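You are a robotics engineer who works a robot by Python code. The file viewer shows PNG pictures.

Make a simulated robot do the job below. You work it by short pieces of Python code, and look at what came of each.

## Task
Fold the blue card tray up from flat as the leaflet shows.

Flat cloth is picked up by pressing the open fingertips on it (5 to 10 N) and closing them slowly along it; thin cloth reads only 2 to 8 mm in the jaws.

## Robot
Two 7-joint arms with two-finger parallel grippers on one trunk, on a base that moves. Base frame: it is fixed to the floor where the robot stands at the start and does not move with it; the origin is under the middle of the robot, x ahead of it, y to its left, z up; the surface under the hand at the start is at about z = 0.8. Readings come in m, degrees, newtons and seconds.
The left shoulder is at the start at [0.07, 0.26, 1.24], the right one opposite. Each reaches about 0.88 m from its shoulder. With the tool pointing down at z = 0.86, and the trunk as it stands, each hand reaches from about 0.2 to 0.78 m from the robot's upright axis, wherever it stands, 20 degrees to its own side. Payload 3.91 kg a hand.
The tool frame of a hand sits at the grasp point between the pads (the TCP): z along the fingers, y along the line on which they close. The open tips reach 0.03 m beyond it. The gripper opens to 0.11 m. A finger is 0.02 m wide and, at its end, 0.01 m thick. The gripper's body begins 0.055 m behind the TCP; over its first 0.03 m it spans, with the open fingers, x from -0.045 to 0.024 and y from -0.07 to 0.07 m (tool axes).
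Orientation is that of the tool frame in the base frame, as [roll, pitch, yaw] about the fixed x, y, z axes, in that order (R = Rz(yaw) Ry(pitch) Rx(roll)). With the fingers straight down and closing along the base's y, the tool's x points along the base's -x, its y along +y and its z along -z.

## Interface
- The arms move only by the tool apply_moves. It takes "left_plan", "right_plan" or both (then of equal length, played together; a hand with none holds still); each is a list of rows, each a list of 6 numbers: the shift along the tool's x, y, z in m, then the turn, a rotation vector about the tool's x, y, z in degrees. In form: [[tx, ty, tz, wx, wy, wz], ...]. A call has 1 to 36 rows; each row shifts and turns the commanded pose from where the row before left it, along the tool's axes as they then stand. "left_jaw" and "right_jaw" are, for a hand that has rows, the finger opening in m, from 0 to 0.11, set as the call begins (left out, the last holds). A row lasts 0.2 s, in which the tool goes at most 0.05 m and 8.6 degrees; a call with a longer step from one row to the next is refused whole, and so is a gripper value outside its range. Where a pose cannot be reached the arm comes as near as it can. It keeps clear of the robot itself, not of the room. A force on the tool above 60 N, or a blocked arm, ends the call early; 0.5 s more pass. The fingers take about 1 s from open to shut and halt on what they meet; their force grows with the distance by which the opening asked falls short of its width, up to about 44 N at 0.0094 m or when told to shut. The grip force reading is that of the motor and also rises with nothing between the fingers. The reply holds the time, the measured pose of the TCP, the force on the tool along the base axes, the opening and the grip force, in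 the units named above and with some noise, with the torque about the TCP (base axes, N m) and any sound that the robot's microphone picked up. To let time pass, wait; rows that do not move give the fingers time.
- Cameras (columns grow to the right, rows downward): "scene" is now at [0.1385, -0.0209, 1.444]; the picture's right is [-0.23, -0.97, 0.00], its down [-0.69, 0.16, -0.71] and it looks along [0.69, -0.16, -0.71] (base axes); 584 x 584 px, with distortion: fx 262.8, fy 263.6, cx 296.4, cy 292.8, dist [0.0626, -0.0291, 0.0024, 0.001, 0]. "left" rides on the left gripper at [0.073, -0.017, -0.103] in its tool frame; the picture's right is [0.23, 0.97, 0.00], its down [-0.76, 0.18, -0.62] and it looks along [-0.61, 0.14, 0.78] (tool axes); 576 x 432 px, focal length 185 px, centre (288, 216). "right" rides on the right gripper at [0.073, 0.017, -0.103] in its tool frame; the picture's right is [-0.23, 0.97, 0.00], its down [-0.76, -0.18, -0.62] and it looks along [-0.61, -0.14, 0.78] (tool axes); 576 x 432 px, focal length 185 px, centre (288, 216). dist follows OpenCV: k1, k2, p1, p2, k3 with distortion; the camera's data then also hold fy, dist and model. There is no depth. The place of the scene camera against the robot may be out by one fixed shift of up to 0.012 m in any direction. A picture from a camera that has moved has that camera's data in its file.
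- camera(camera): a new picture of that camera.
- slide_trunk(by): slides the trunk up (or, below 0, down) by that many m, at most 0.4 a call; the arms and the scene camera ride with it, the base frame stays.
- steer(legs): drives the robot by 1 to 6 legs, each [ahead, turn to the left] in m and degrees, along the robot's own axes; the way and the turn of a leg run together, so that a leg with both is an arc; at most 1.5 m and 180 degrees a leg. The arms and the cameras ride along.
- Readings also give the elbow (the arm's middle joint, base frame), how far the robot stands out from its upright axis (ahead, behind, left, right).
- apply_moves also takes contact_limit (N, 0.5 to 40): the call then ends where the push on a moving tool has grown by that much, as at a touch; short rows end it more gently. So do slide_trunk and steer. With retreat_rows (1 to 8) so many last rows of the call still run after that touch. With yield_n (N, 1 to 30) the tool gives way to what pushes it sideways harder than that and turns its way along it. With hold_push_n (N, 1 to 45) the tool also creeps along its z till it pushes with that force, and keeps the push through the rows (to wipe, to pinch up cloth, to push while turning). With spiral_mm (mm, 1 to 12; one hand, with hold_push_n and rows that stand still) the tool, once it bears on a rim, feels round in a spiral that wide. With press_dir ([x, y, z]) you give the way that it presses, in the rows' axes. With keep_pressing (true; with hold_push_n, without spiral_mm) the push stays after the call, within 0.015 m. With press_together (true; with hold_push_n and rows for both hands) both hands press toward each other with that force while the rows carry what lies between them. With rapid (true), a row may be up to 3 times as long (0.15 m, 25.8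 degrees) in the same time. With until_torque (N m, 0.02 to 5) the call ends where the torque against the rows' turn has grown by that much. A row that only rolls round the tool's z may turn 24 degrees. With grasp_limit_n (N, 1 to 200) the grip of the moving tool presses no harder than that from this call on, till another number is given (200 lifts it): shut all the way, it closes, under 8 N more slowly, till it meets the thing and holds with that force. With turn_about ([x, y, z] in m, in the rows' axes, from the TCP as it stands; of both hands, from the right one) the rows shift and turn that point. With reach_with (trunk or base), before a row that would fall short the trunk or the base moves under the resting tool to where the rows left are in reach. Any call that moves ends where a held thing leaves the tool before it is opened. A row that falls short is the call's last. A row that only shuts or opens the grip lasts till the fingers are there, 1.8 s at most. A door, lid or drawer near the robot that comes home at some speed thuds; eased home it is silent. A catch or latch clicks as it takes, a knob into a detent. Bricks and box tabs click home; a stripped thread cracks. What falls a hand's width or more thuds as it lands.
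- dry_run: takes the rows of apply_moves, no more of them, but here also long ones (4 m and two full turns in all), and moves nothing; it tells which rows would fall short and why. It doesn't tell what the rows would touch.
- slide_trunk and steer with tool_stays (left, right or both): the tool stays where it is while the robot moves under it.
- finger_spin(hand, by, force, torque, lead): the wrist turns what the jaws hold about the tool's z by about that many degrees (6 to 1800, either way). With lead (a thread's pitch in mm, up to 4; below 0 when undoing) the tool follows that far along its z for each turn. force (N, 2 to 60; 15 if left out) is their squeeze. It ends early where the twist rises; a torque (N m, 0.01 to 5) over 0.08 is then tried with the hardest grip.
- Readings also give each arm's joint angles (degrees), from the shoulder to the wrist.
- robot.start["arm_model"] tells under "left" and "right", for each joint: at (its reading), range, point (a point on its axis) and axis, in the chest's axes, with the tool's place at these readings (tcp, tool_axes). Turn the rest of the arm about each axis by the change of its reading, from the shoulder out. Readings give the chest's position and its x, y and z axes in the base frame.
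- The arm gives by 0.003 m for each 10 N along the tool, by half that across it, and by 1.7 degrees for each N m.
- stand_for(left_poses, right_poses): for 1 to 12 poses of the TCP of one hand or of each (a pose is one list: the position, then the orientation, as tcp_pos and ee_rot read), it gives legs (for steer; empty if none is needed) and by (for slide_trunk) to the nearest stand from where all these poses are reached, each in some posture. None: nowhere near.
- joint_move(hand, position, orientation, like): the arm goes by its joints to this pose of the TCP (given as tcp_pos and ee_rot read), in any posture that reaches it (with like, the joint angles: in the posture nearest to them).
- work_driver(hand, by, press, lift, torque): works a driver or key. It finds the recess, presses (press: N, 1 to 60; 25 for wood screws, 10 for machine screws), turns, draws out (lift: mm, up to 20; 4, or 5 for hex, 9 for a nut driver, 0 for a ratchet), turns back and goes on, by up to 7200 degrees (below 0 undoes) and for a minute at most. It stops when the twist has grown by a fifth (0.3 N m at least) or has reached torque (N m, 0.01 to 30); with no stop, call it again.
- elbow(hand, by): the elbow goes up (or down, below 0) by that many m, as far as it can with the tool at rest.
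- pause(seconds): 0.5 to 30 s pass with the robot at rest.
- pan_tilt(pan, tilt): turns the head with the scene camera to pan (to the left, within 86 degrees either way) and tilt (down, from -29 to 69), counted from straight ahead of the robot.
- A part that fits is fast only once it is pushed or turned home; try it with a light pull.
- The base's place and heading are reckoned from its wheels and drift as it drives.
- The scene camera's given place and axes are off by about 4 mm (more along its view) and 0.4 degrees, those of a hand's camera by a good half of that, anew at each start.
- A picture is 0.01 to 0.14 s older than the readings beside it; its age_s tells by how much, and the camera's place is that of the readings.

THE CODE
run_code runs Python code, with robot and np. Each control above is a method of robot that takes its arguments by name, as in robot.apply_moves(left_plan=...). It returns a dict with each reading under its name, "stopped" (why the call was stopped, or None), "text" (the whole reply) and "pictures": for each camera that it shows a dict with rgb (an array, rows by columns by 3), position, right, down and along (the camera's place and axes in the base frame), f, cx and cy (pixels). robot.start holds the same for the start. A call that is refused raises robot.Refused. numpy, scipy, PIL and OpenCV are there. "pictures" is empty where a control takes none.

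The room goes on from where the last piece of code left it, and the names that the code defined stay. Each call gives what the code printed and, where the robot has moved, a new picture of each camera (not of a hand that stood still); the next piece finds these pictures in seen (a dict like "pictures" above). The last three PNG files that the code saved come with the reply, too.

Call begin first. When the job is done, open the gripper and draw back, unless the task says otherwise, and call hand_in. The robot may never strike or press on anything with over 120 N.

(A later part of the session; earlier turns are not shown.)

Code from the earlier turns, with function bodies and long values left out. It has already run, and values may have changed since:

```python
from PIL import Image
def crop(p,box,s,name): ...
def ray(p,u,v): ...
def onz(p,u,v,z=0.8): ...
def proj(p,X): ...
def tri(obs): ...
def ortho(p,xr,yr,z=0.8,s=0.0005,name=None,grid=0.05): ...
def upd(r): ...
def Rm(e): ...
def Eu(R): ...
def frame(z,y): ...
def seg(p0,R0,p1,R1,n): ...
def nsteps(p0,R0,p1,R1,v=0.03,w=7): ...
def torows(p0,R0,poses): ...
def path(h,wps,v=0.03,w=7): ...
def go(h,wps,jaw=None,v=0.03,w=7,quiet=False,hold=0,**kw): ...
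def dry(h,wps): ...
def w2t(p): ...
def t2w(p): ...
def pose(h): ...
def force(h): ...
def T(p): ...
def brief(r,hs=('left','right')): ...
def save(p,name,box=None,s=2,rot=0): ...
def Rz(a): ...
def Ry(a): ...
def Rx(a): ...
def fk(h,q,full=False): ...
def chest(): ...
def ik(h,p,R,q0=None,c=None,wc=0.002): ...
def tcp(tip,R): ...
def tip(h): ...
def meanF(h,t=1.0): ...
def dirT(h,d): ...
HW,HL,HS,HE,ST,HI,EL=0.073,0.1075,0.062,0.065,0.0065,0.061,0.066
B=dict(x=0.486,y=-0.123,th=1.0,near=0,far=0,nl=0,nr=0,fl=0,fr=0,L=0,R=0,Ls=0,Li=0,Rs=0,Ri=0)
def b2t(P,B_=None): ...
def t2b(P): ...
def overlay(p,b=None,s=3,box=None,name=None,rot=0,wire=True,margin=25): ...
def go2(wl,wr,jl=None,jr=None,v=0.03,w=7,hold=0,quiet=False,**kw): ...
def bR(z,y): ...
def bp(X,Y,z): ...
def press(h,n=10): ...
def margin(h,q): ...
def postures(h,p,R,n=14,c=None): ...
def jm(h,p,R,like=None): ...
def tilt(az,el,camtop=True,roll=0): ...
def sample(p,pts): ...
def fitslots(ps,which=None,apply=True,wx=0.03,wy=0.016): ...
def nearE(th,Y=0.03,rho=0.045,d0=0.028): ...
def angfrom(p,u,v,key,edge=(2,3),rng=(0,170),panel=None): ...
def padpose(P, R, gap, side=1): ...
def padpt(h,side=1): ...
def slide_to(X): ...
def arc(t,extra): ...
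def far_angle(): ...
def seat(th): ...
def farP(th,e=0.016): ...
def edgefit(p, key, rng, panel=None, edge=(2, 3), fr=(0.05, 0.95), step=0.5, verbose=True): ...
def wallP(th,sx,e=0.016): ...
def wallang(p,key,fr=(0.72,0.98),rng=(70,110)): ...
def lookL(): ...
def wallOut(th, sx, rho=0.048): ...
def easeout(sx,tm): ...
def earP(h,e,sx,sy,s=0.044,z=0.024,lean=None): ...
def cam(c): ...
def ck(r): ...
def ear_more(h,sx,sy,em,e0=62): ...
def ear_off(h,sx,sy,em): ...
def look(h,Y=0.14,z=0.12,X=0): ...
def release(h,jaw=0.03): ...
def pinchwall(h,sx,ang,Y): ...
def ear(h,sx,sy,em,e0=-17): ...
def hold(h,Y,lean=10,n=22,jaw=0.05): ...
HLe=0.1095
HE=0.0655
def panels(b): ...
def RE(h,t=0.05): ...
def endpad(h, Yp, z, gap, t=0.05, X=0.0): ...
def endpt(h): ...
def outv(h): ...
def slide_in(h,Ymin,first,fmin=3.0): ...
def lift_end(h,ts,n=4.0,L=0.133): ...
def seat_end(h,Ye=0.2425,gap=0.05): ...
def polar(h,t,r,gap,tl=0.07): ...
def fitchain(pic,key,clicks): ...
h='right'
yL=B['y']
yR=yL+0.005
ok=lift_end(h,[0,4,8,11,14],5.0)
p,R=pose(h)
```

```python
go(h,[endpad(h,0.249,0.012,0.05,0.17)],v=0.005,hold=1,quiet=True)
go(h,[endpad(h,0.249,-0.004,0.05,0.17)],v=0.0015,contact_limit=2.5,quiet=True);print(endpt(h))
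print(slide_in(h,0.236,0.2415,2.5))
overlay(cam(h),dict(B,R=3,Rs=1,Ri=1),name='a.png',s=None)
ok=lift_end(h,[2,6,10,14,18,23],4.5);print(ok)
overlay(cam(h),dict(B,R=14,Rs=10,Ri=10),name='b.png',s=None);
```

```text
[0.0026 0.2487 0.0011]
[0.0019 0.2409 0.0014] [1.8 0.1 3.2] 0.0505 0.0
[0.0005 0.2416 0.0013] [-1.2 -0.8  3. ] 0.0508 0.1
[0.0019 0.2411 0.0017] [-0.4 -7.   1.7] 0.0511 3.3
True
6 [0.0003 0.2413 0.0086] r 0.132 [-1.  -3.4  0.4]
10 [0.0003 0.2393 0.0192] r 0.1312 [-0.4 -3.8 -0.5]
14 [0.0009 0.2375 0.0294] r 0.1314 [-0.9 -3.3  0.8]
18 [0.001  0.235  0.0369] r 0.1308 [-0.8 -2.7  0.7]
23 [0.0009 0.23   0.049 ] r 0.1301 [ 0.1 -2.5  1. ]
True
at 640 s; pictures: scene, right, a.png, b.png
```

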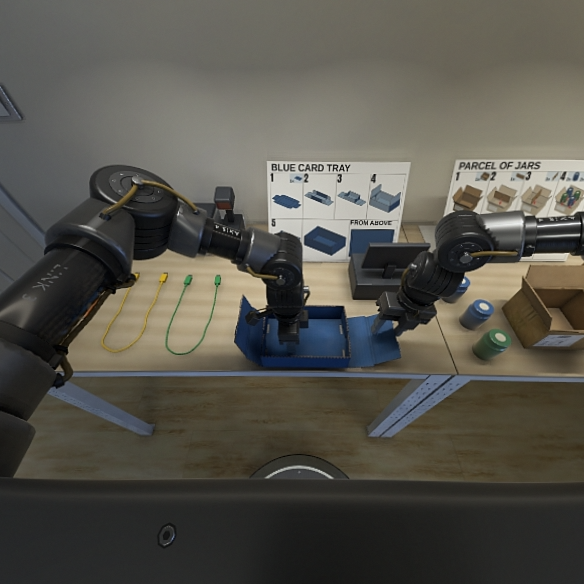

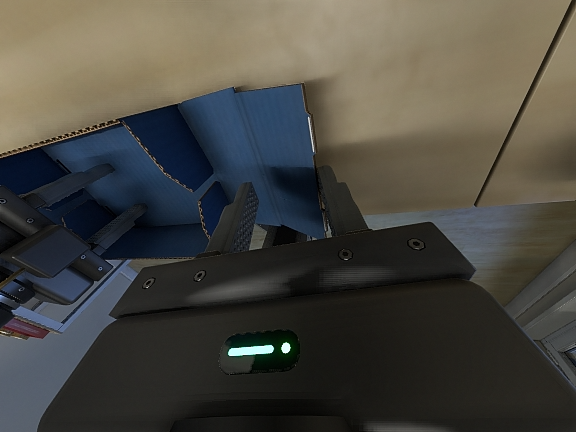

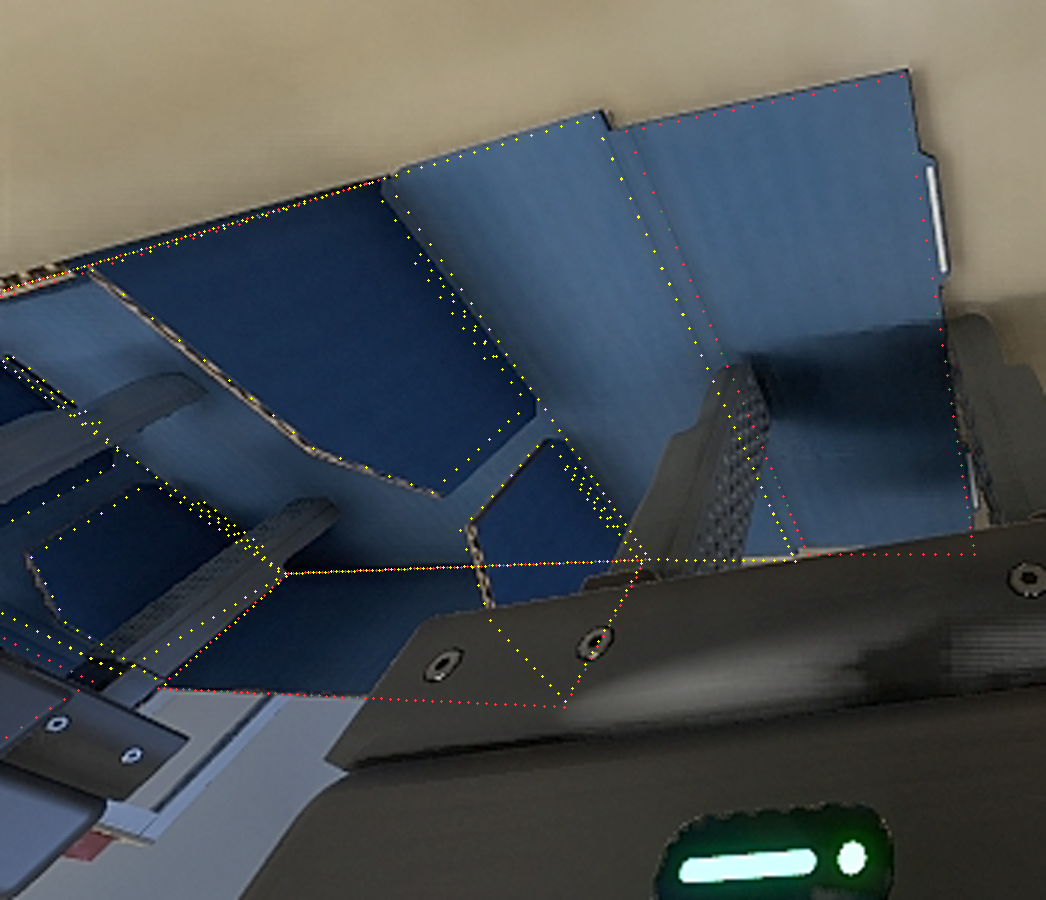

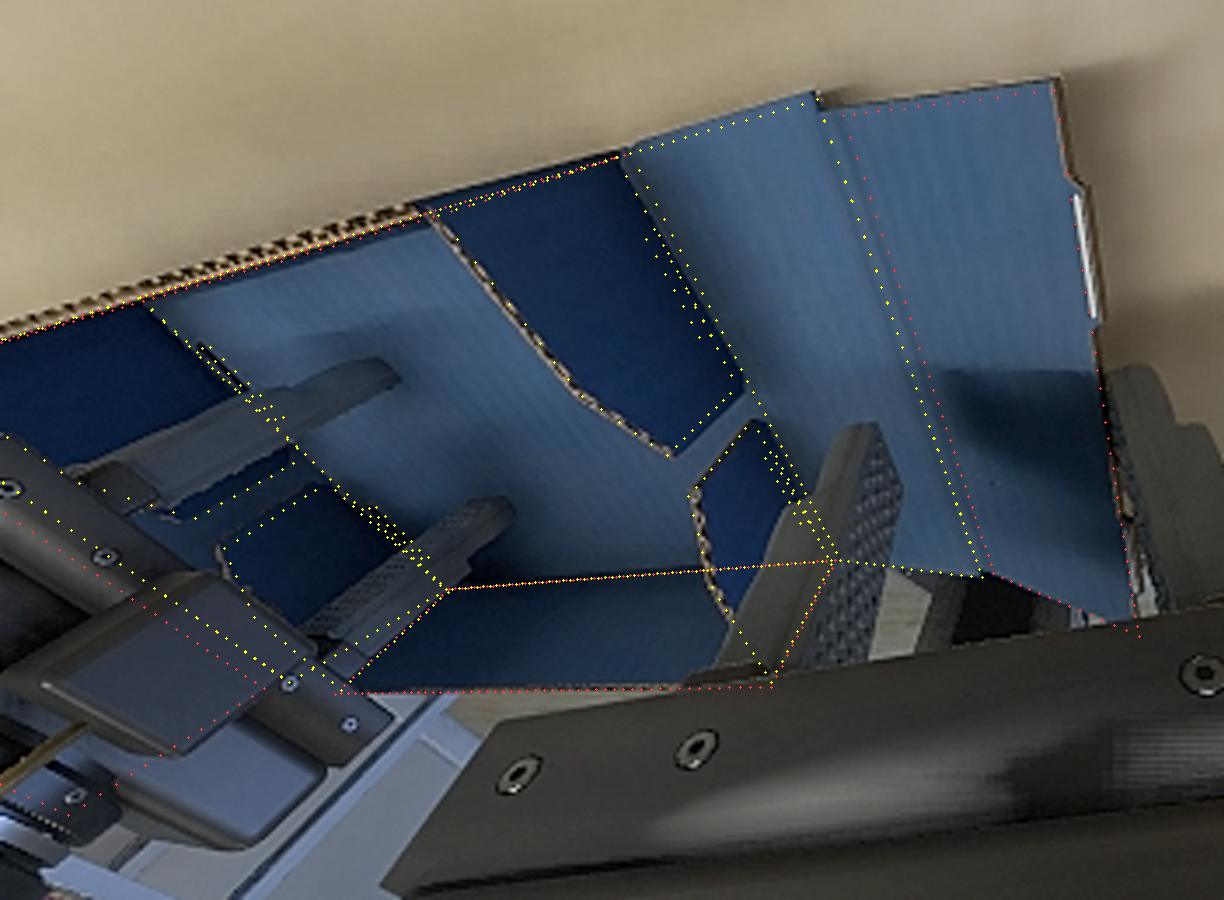

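```python
wps=[polar(h,t,np.interp(t,[22,55],[0.1295,0.122]),0.05,0.17) for t in np.arange(24,56,2)]
ck(go(h,wps,contact_limit=8,hold=2))
overlay(cam(h),dict(B,R=35,Rs=21,Ri=21),name='a.png',s=None)
def pw(t): return polar(h,t,np.interp(t,[55,110],[0.122,0.117]),0.05,np.interp(t,[55,100],[0.17,0.65]))
dry(h,[pw(t) for t in (70,85,100,106,112)])
```

```text
t 644.0 stopped: None
  right [ 0.4951 -0.2873  0.933 ] z [ 0.    0.17 -0.99] y [ 0.   -0.99 -0.17] F [-0.4 -2.3  1.2] M [-0.08  0.02 -0.05] gap 0.051 0.6 J [  96.   31. -110.  115.  -63.   -1.   -7.]
every row is in reach
at 644 s; pictures: scene, right, a.png
```

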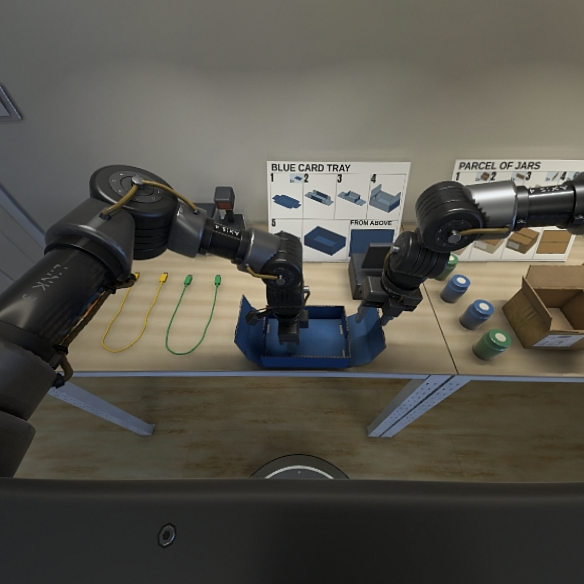

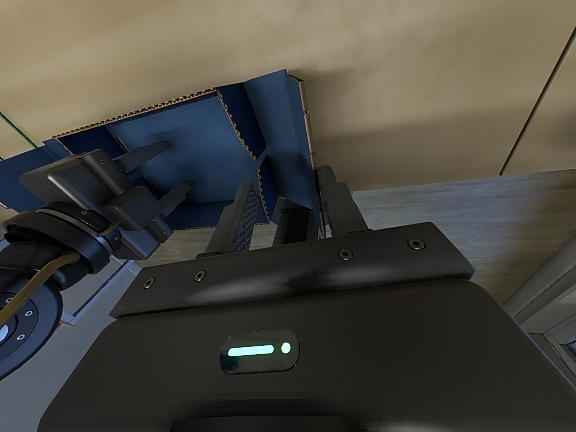

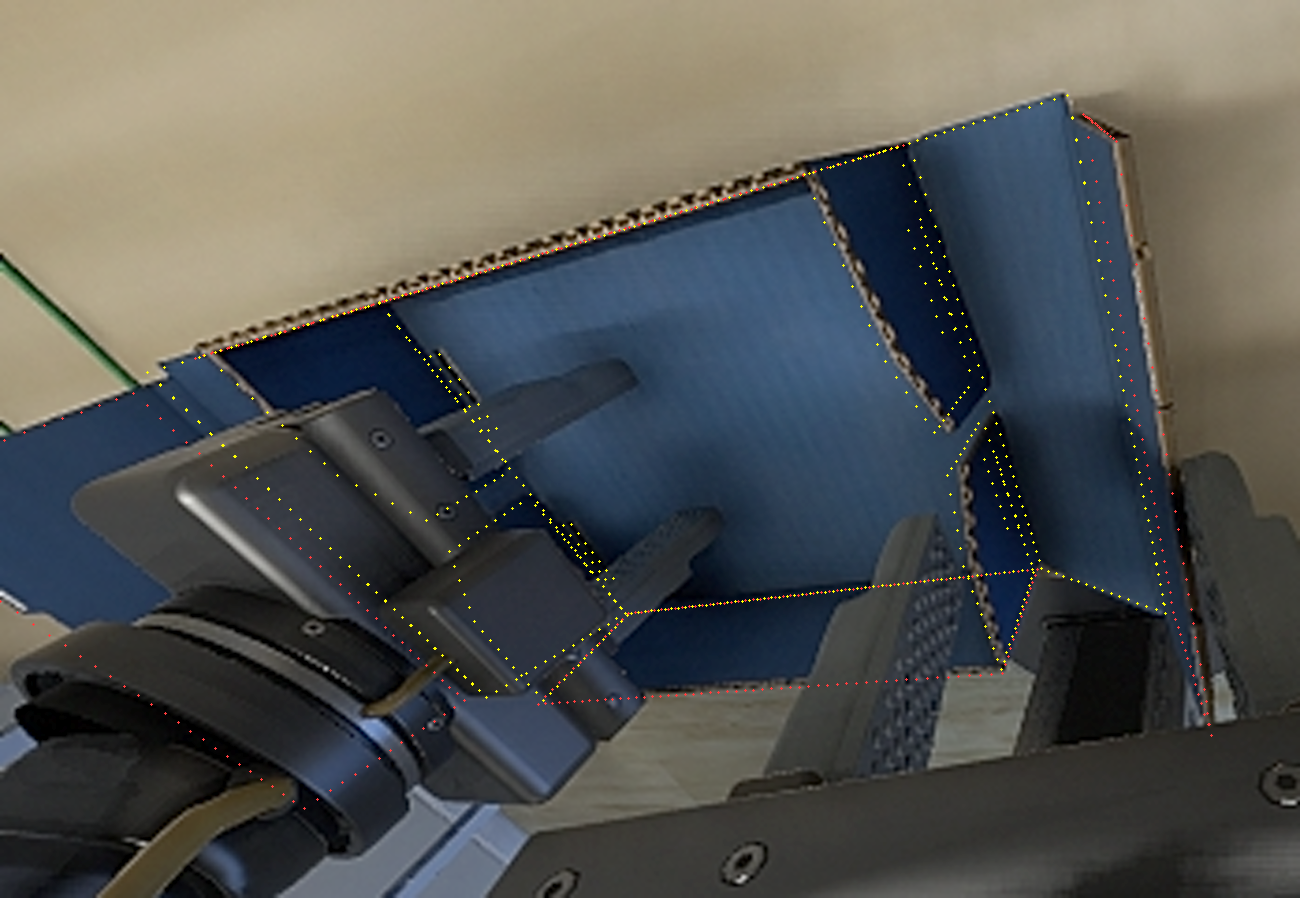

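```python
ck(go(h,[pw(t) for t in np.arange(57,113,2.5)],contact_limit=6,hold=3))
print(endpt(h))
overlay(cam(h),dict(B,R=90,Rs=24,Ri=24),name='a.png',s=None);overlay(cam('scene'),dict(B,R=90,Rs=24,Ri=24),name='b.png',s=None);
```

```text
t 649.4 stopped: None
  right [ 0.4947 -0.1867  0.9483] z [ 0.    0.55 -0.84] y [ 0.01 -0.84 -0.55] F [ 1.1 -3.1  0.6] M [-0.1  -0.01  0.01] gap 0.051 0.7 J [  86.   33. -101.  114.  -46.   -3.  -12.]
[0.0002 0.0659 0.1087]
at 649 s; pictures: scene, right, a.png, b.png
```

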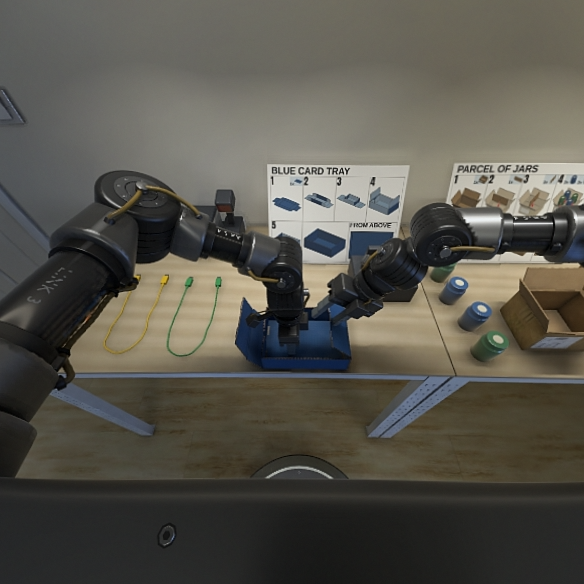

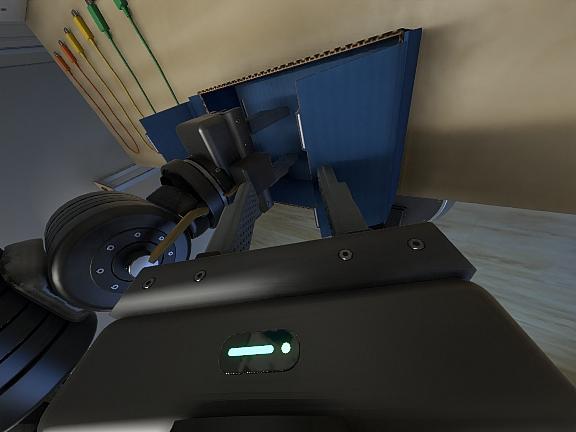

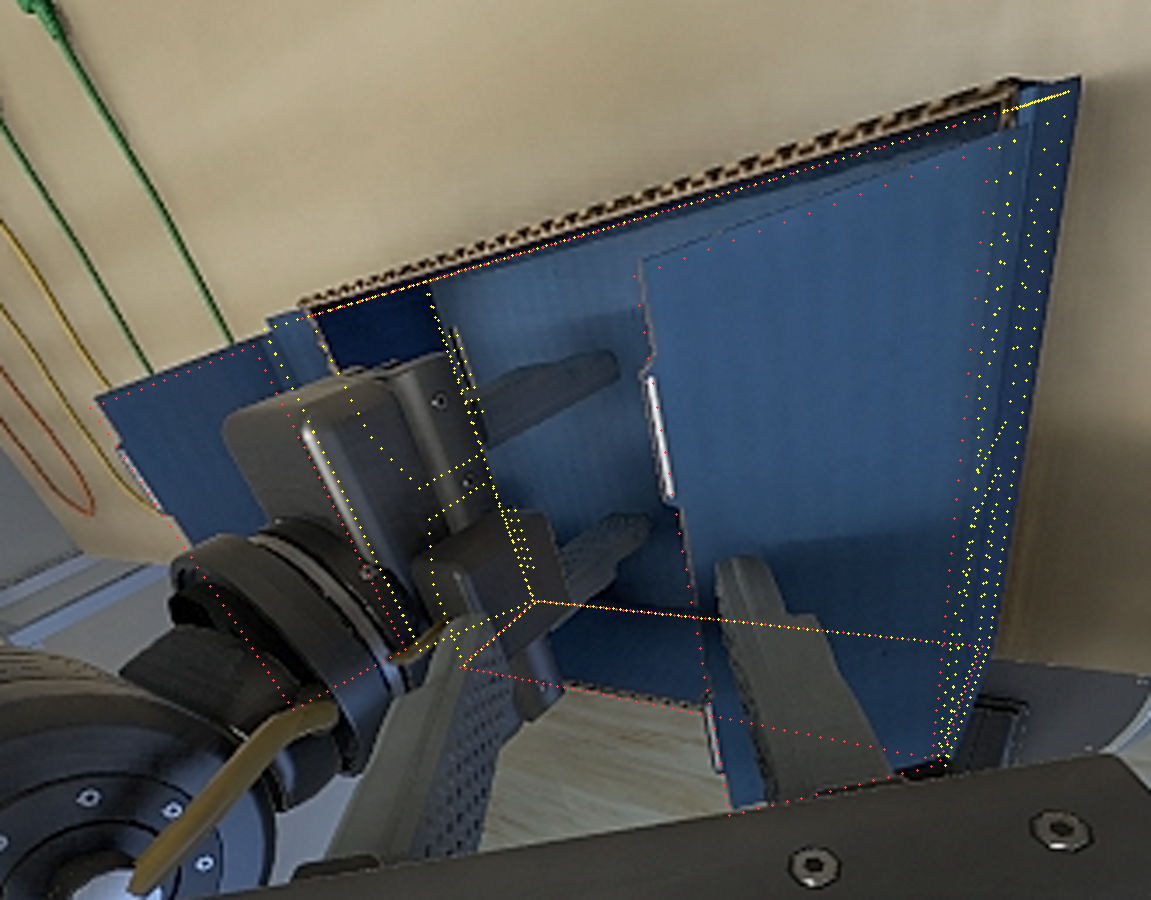

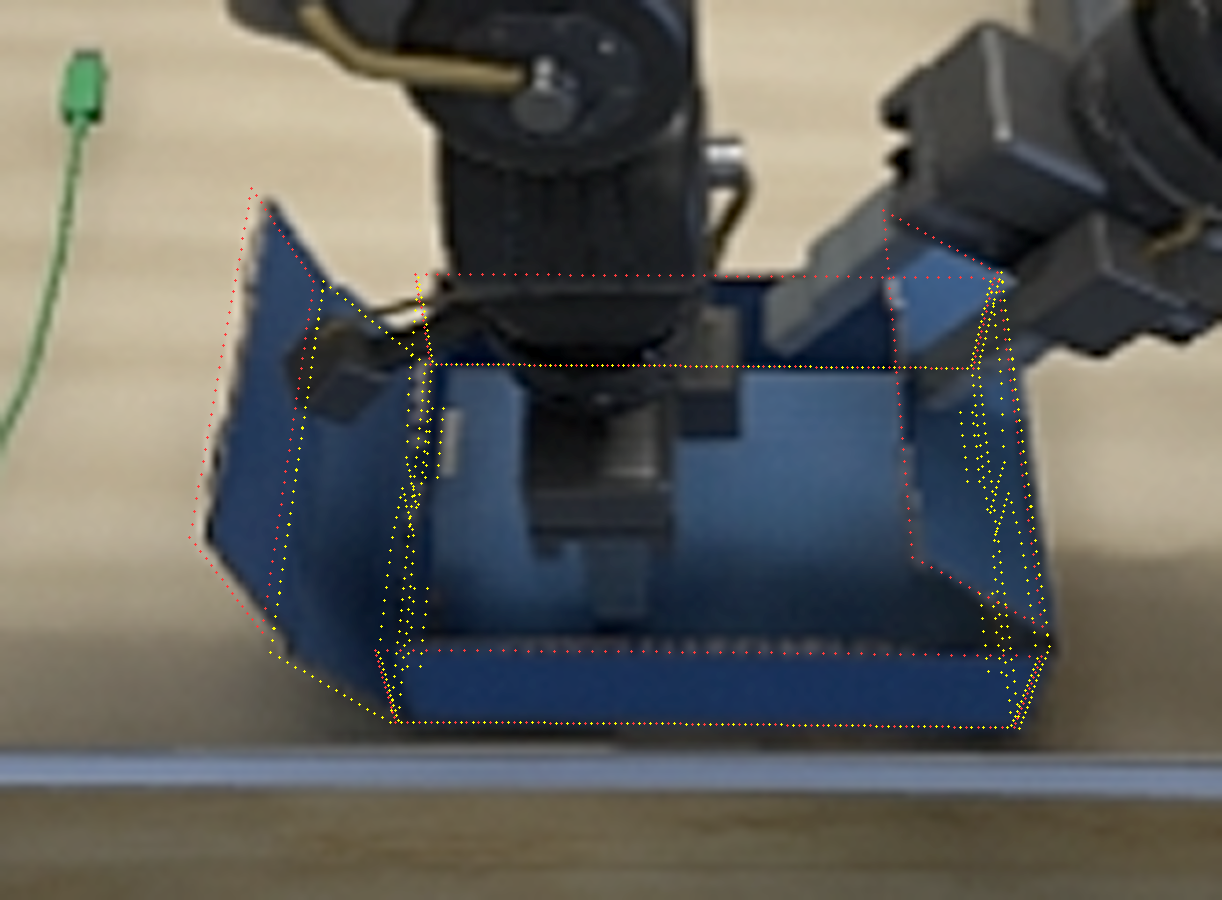

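```python
def pw2(t): return polar(h,t,np.interp(t,[55,110],[0.125,0.119]),0.05,np.interp(t,[55,100],[0.17,0.65]))
go(h,[pw2(t) for t in np.arange(108,52,-4)],hold=1,quiet=True)
go(h,[(pose(h)[0]+[0,0,0.06],None)],hold=2,quiet=True)
B.update(R=60,Rs=9,Ri=9)
overlay(cam(h),name='a.png',s=None)
def chain(p1,psi,l):
    u=lambda a:np.array([np.cos(np.radians(a)),np.sin(np.radians(a))])
    P_=np.array([HLe,0.0013])+HE*u(p1)+ST*u(p1+psi/2)+l*u(p1+psi)
    return P_,u(p1+psi-90)
def innerpose(h,Q,lam,gap):
    # Q: (outward, z) of the inner finger's pad tip edge
    sy=1 if h=='left' else -1;R=RE(h,np.tan(np.radians(lam)))
    return padpose(bp(0,sy*Q[0],Q[1]),R,gap,sy)
def rollQ(p1,psi,l,lam,extra=0):
    P_,n=chain(p1,psi,l);la=np.radians(lam);e=np.array([np.cos(la),-np.sin(la)])
    c=P_+n*(0.0013+0.005*abs(e@n)+extra)
    return c+0.005*e
def innerpt(h):
    sy=1 if h=='left' else -1
    q=t2b(padpt(h,sy));return np.array([q[0],sy*q[1],q[2]+0.001])
G=0.056;LAM=16
seq=[(60,18,0.040,0.012),(60,18,0.040,0),(70,24,0.040,0),(80,30,0.040,0),(90,38,0.040,0),(90,50,0.041,0),(90,62,0.043,0),(90,74,0.045,0),(90,86,0.047,0),(90,98,0.048,0)]
for s_ in seq:
    Q=rollQ(*s_[:3],LAM,s_[3]);print(s_,Q,Q+G*np.array([np.cos(np.radians(LAM)),-np.sin(np.radians(LAM))]))
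dry(h,[innerpose(h,rollQ(*s_[:3],LAM,s_[3]),LAM,G) for s_ in seq]+[innerpose(h,(0.075,0.035),8,0.04),innerpose(h,(0.10,0.022),0,0.012)])
```

```text
(60, 18, 0.04, 0.012) [0.1756 0.098 ] [0.2294 0.0826]
(60, 18, 0.04, 0) [0.1639 0.1005] [0.2177 0.0851]
(70, 24, 0.04, 0) [0.1408 0.1082] [0.1946 0.0928]
(80, 30, 0.04, 0) [0.1165 0.1103] [0.1703 0.0949]
(90, 38, 0.04, 0) [0.0909 0.1057] [0.1447 0.0903]
(90, 50, 0.041, 0) [0.0823 0.1002] [0.1361 0.0848]
(90, 62, 0.043, 0) [0.0741 0.0932] [0.1279 0.0778]
(90, 74, 0.045, 0) [0.0675 0.0843] [0.1213 0.0688]
(90, 86, 0.047, 0) [0.0632 0.0758] [0.117  0.0604]
(90, 98, 0.048, 0) [0.0614 0.0663] [0.1152 0.0509]
every row is in reach
at 654 s; pictures: scene, right, a.png
```

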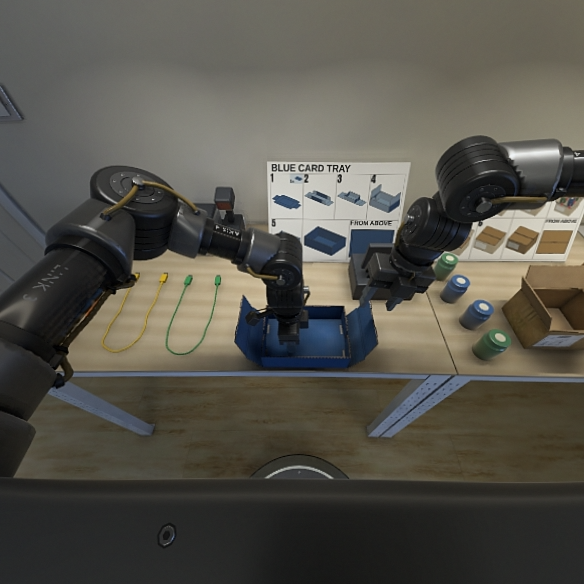

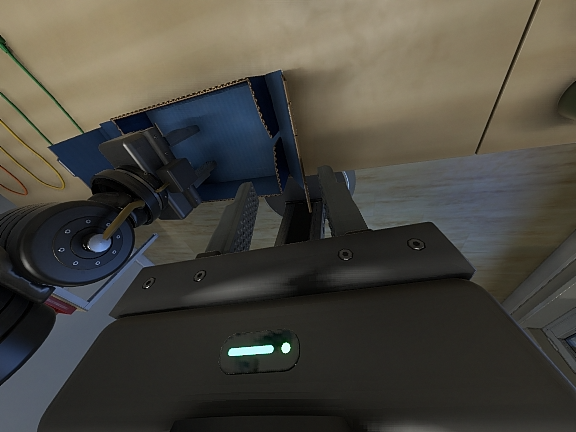

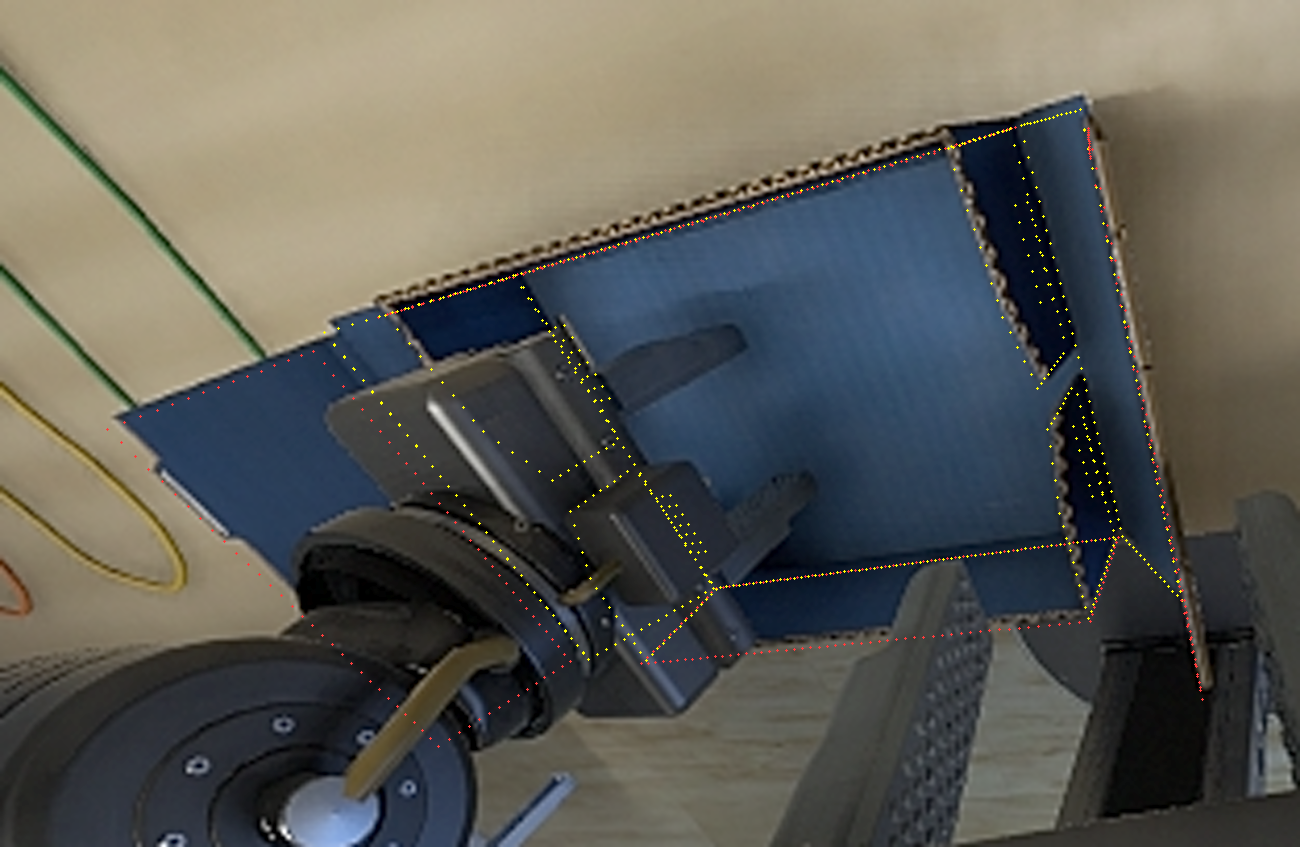

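```python
G=0.060
def seqposes(h,seq,lam,gap): return [innerpose(h,rollQ(*s_[:3],lam,s_[3]),lam,gap) for s_ in seq]
W=seqposes(h,seq,LAM,G)
go(h,[(W[0][0]+[0,0,0.055],W[0][1])],jaw=G,hold=2,quiet=True)
ck(go(h,[W[0]],v=0.008,contact_limit=3,quiet=True))
ck(go(h,W[1:8],v=0.005,contact_limit=8,hold=3))
print(innerpt(h),endpt(h))
overlay(cam(h),dict(B,R=90,Rs=37,Ri=37),name='a.png',s=None);overlay(cam('scene'),dict(B,R=90,Rs=37,Ri=37),name='b.png',s=None);save(cam('left'),'c.png',(150,100,450,260),4)
```

```text
t 663.7 stopped: None
  right [ 0.4951 -0.2313  0.9061] z [ 0.    0.28 -0.96] y [ 0.   -0.96 -0.28] F [ 0.8 -2.   0.6] M [ 0.02 -0.03 -0.02] gap 0.0592 0.0 J [  90.   28. -107.  112.  -58.   -4.   -8.]
[0.0004 0.0687 0.0851] [0.0003 0.1255 0.0685]
at 664 s; pictures: scene, right, a.png, b.png, c.png
```

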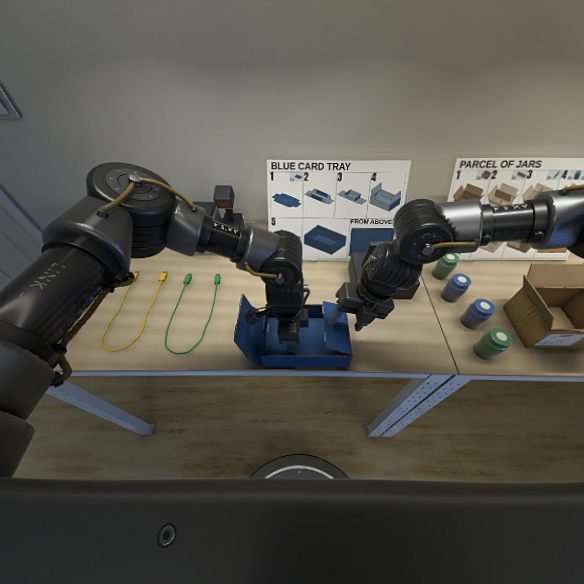

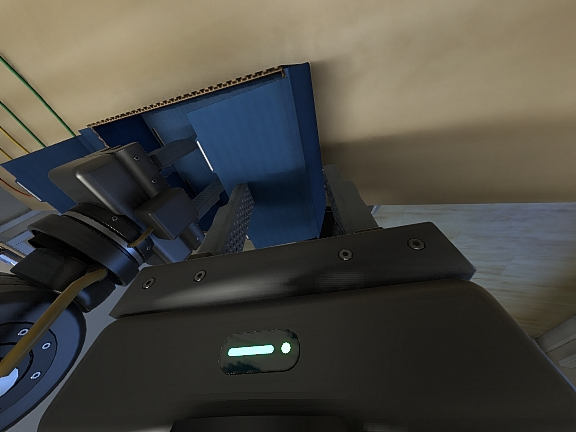

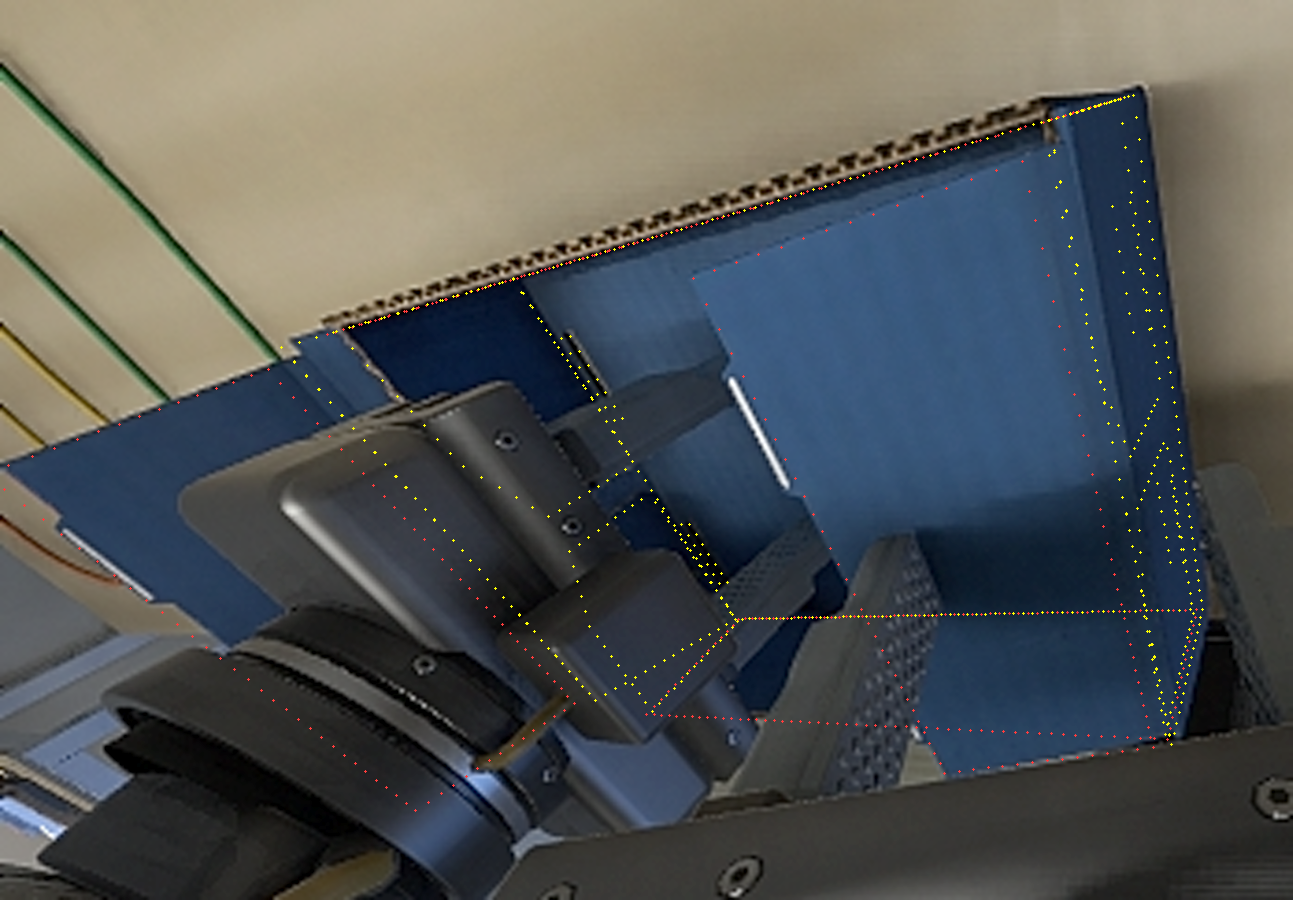

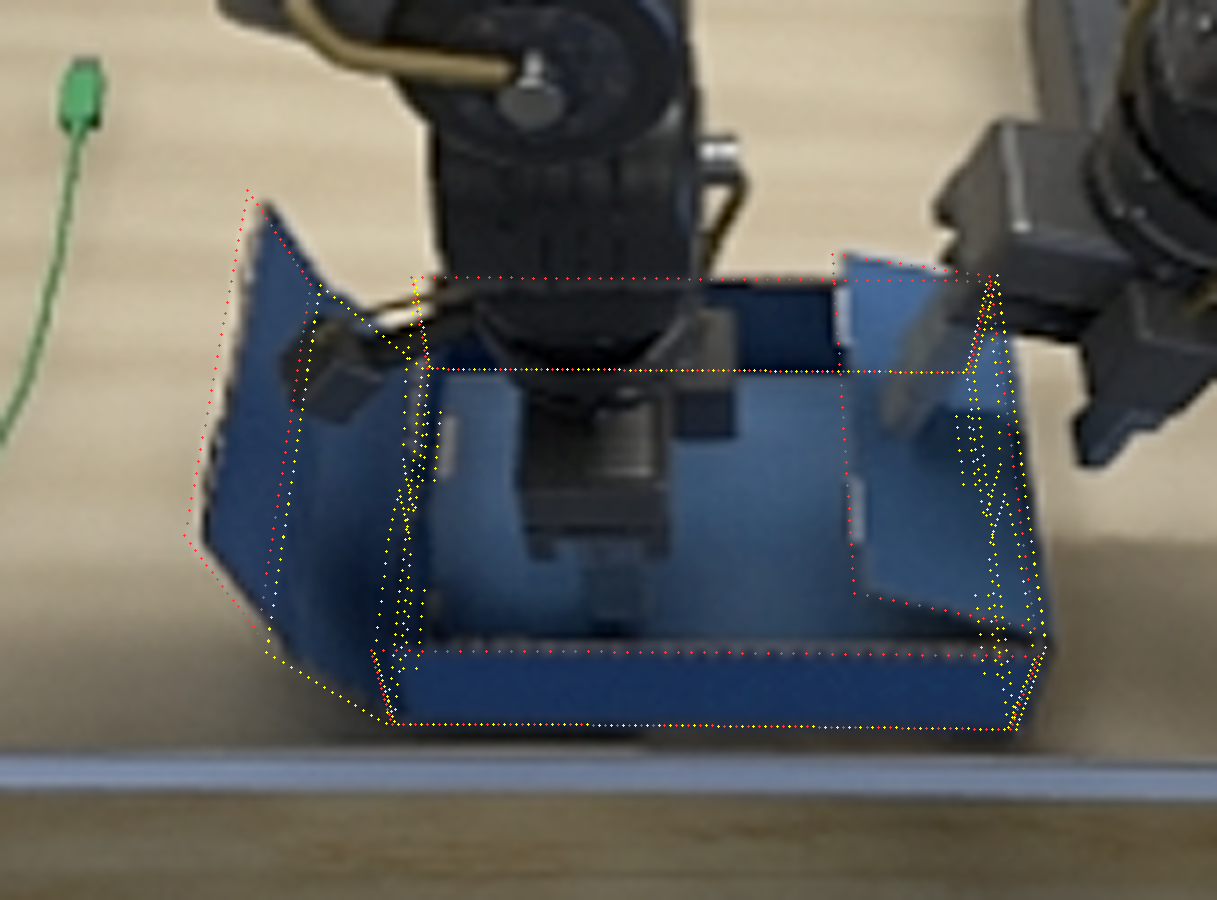

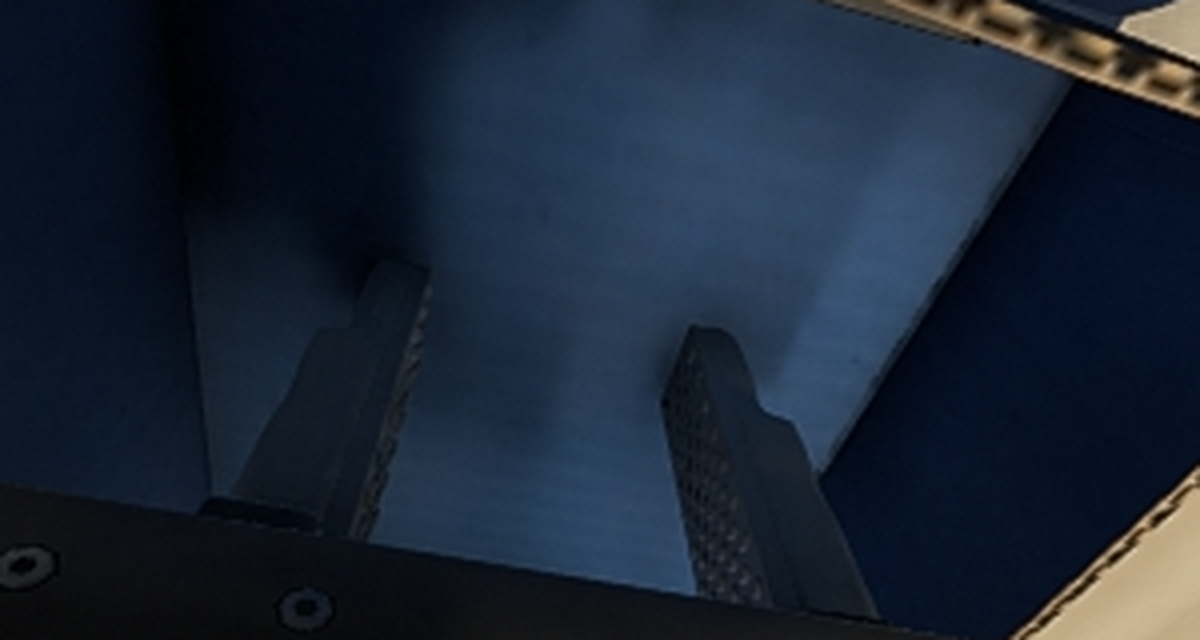

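```python
ck(go(h,W[8:],v=0.004,contact_limit=8,hold=2));print(innerpt(h),endpt(h))
def rollstep(h,Q,lam,gap,lim=10):
    w=innerpose(h,Q,lam,gap)
    ck(go(h,[w],v=0.003,w=1.5,contact_limit=lim,hold=1,quiet=True))
    r=go(h,[(pose(h)[0],None)],jaw=gap,hold=3,quiet=True)
    brief(r,(h,));print('   inner',innerpt(h),'outer',endpt(h));return r
rollstep(h,(0.063,0.052),12,0.056)
overlay(cam(h),dict(B,R=90,Rs=58,Ri=58),name='a.png',s=None)
rollstep(h,(0.070,0.038),8,0.048)
overlay(cam(h),dict(B,R=88,Rs=68,Ri=68),name='b.png',s=None);overlay(cam('scene'),dict(B,R=88,Rs=68,Ri=68),name='c.png',s=None);
```

```text
t 665.5 stopped: None
  right [ 0.4938 -0.2234  0.8872] z [ 0.    0.27 -0.96] y [ 0.   -0.96 -0.27] F [ 0.9 -1.1  0.9] M [ 0.05 -0.02 -0.05] gap 0.0596 0.1 J [  87.   26. -107.  110.  -57.   -6.   -8.]
[-0.0009  0.0607  0.066 ] [-0.0009  0.1181  0.0497]
t 667.7 stopped: None
  right [ 0.4953 -0.2227  0.8764] z [-0.01  0.2  -0.98] y [ 0.01 -0.98 -0.2 ] F [-0.6  0.9  2.3] M [0.05 0.01 0.03] gap 0.0559 0.6 J [  88.   23. -109.  108.  -60.   -6.   -7.]
   inner [0.0002 0.0634 0.0522] outer [0.0003 0.1181 0.0408]
t 670.3 stopped: None
  right [ 0.4951 -0.2239  0.8646] z [-0.    0.15 -0.99] y [ 0.01 -0.99 -0.15] F [-1.6  1.1  0. ] M [0.1  0.02 0.04] gap 0.0479 1.2 J [  87.   20. -110.  106.  -62.   -7.   -6.]
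   inner [0.0001 0.0701 0.0379] outer [0.0003 0.1175 0.0309]
at 670 s; pictures: scene, right, a.png, b.png, c.png
```

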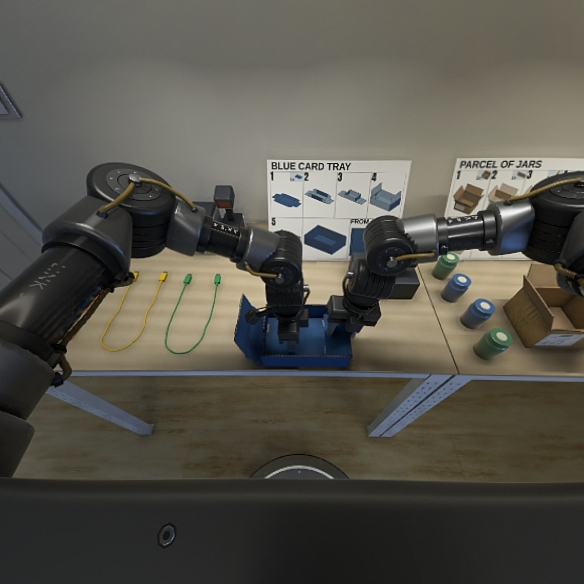

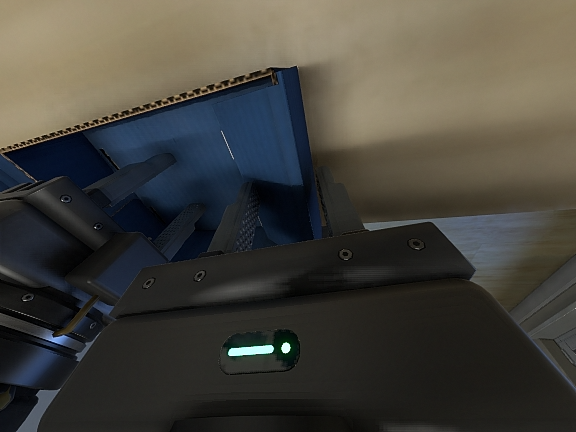

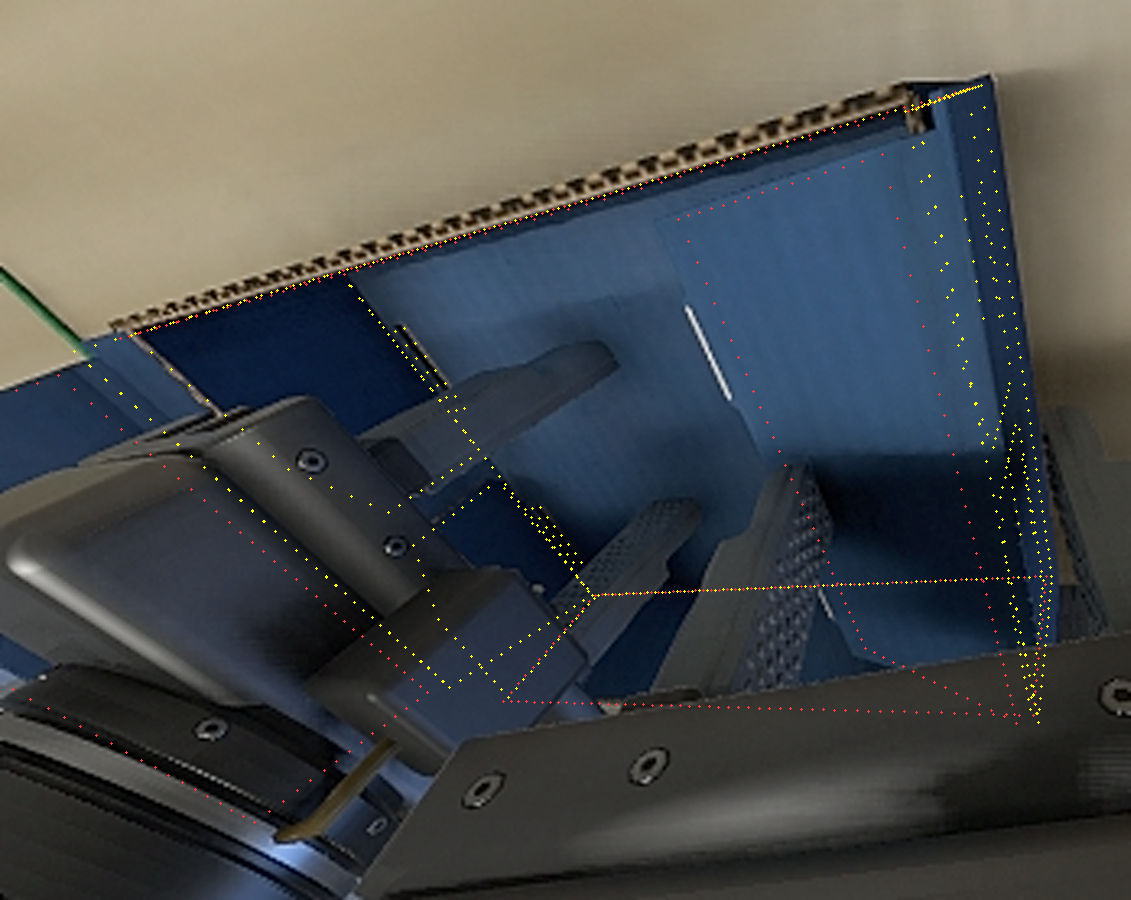

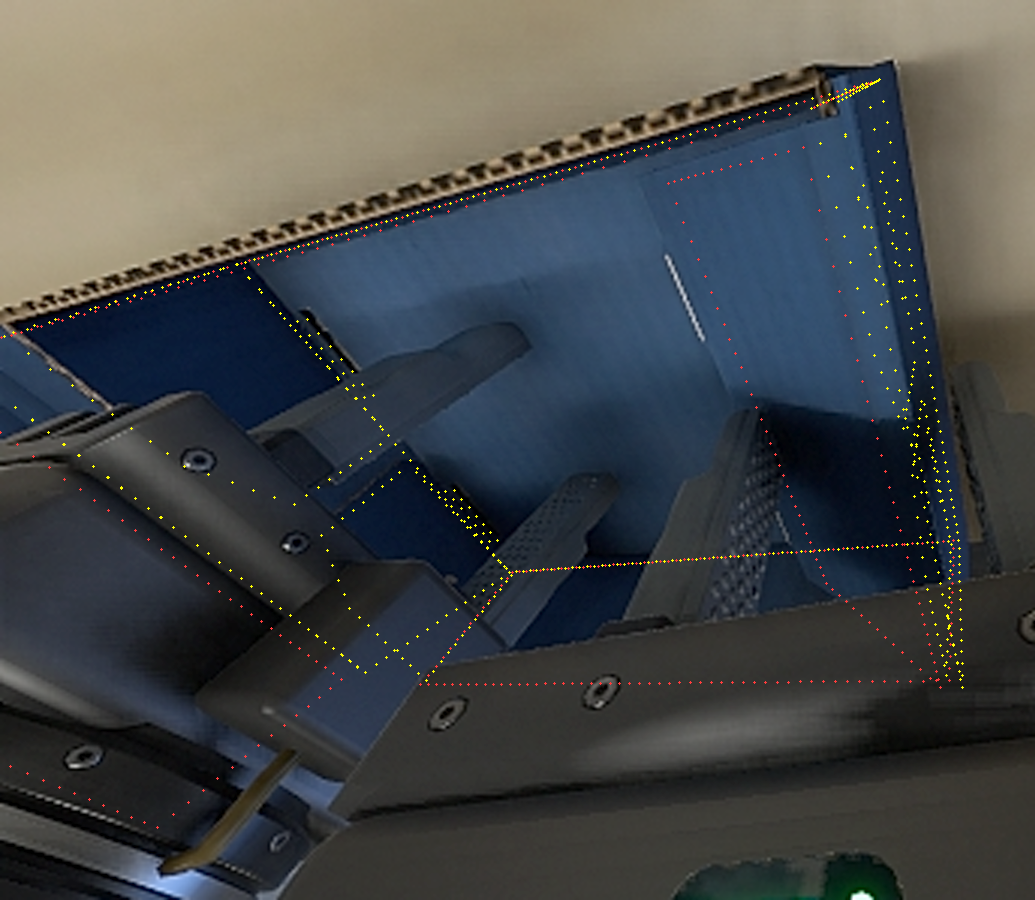

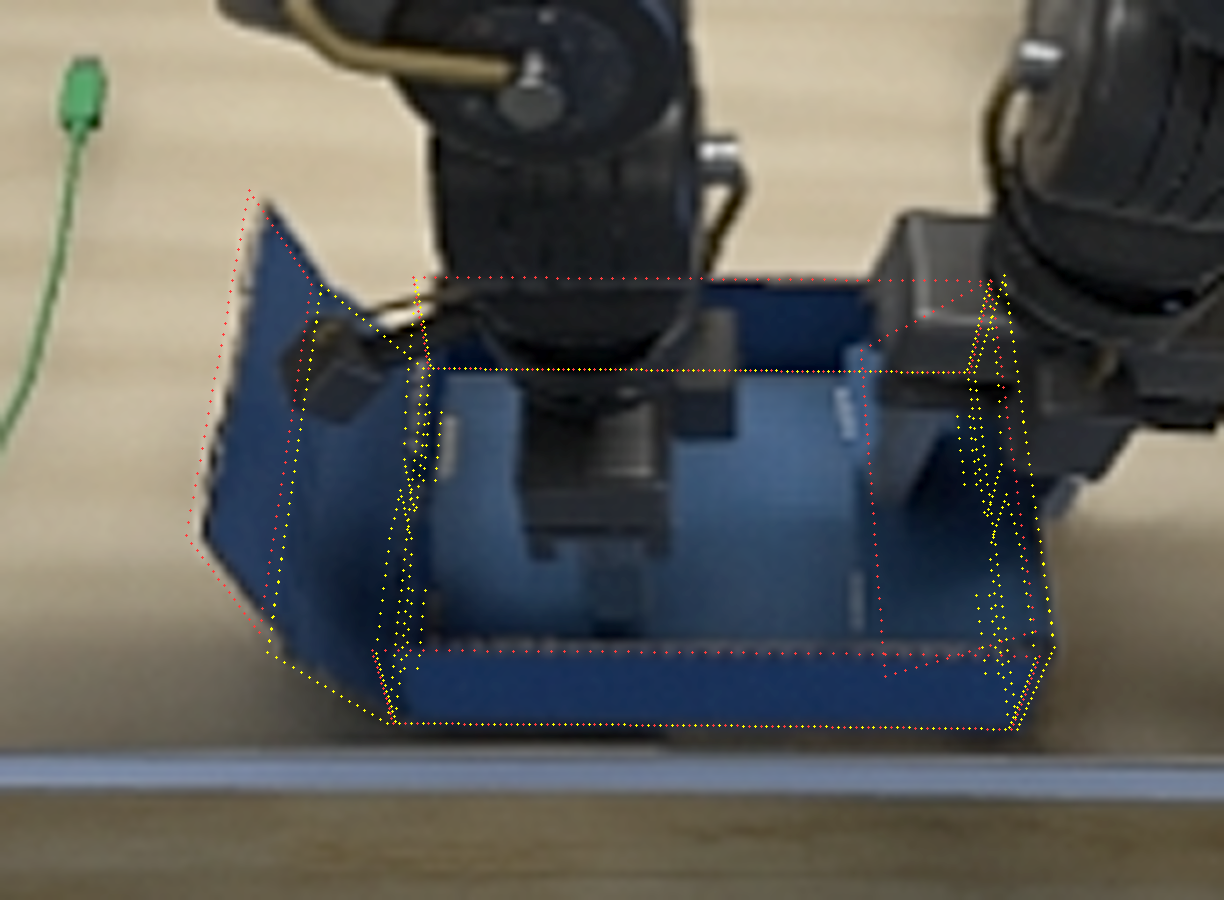

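```python
pr=cam(h)
im=Image.fromarray((255*(pr['rgb']/255.)**0.65).astype(np.uint8)).crop((190,55,350,205)).resize((1280,1200),Image.BICUBIC);im.save('a.png')
```

```text
at 670 s; pictures: a.png
```

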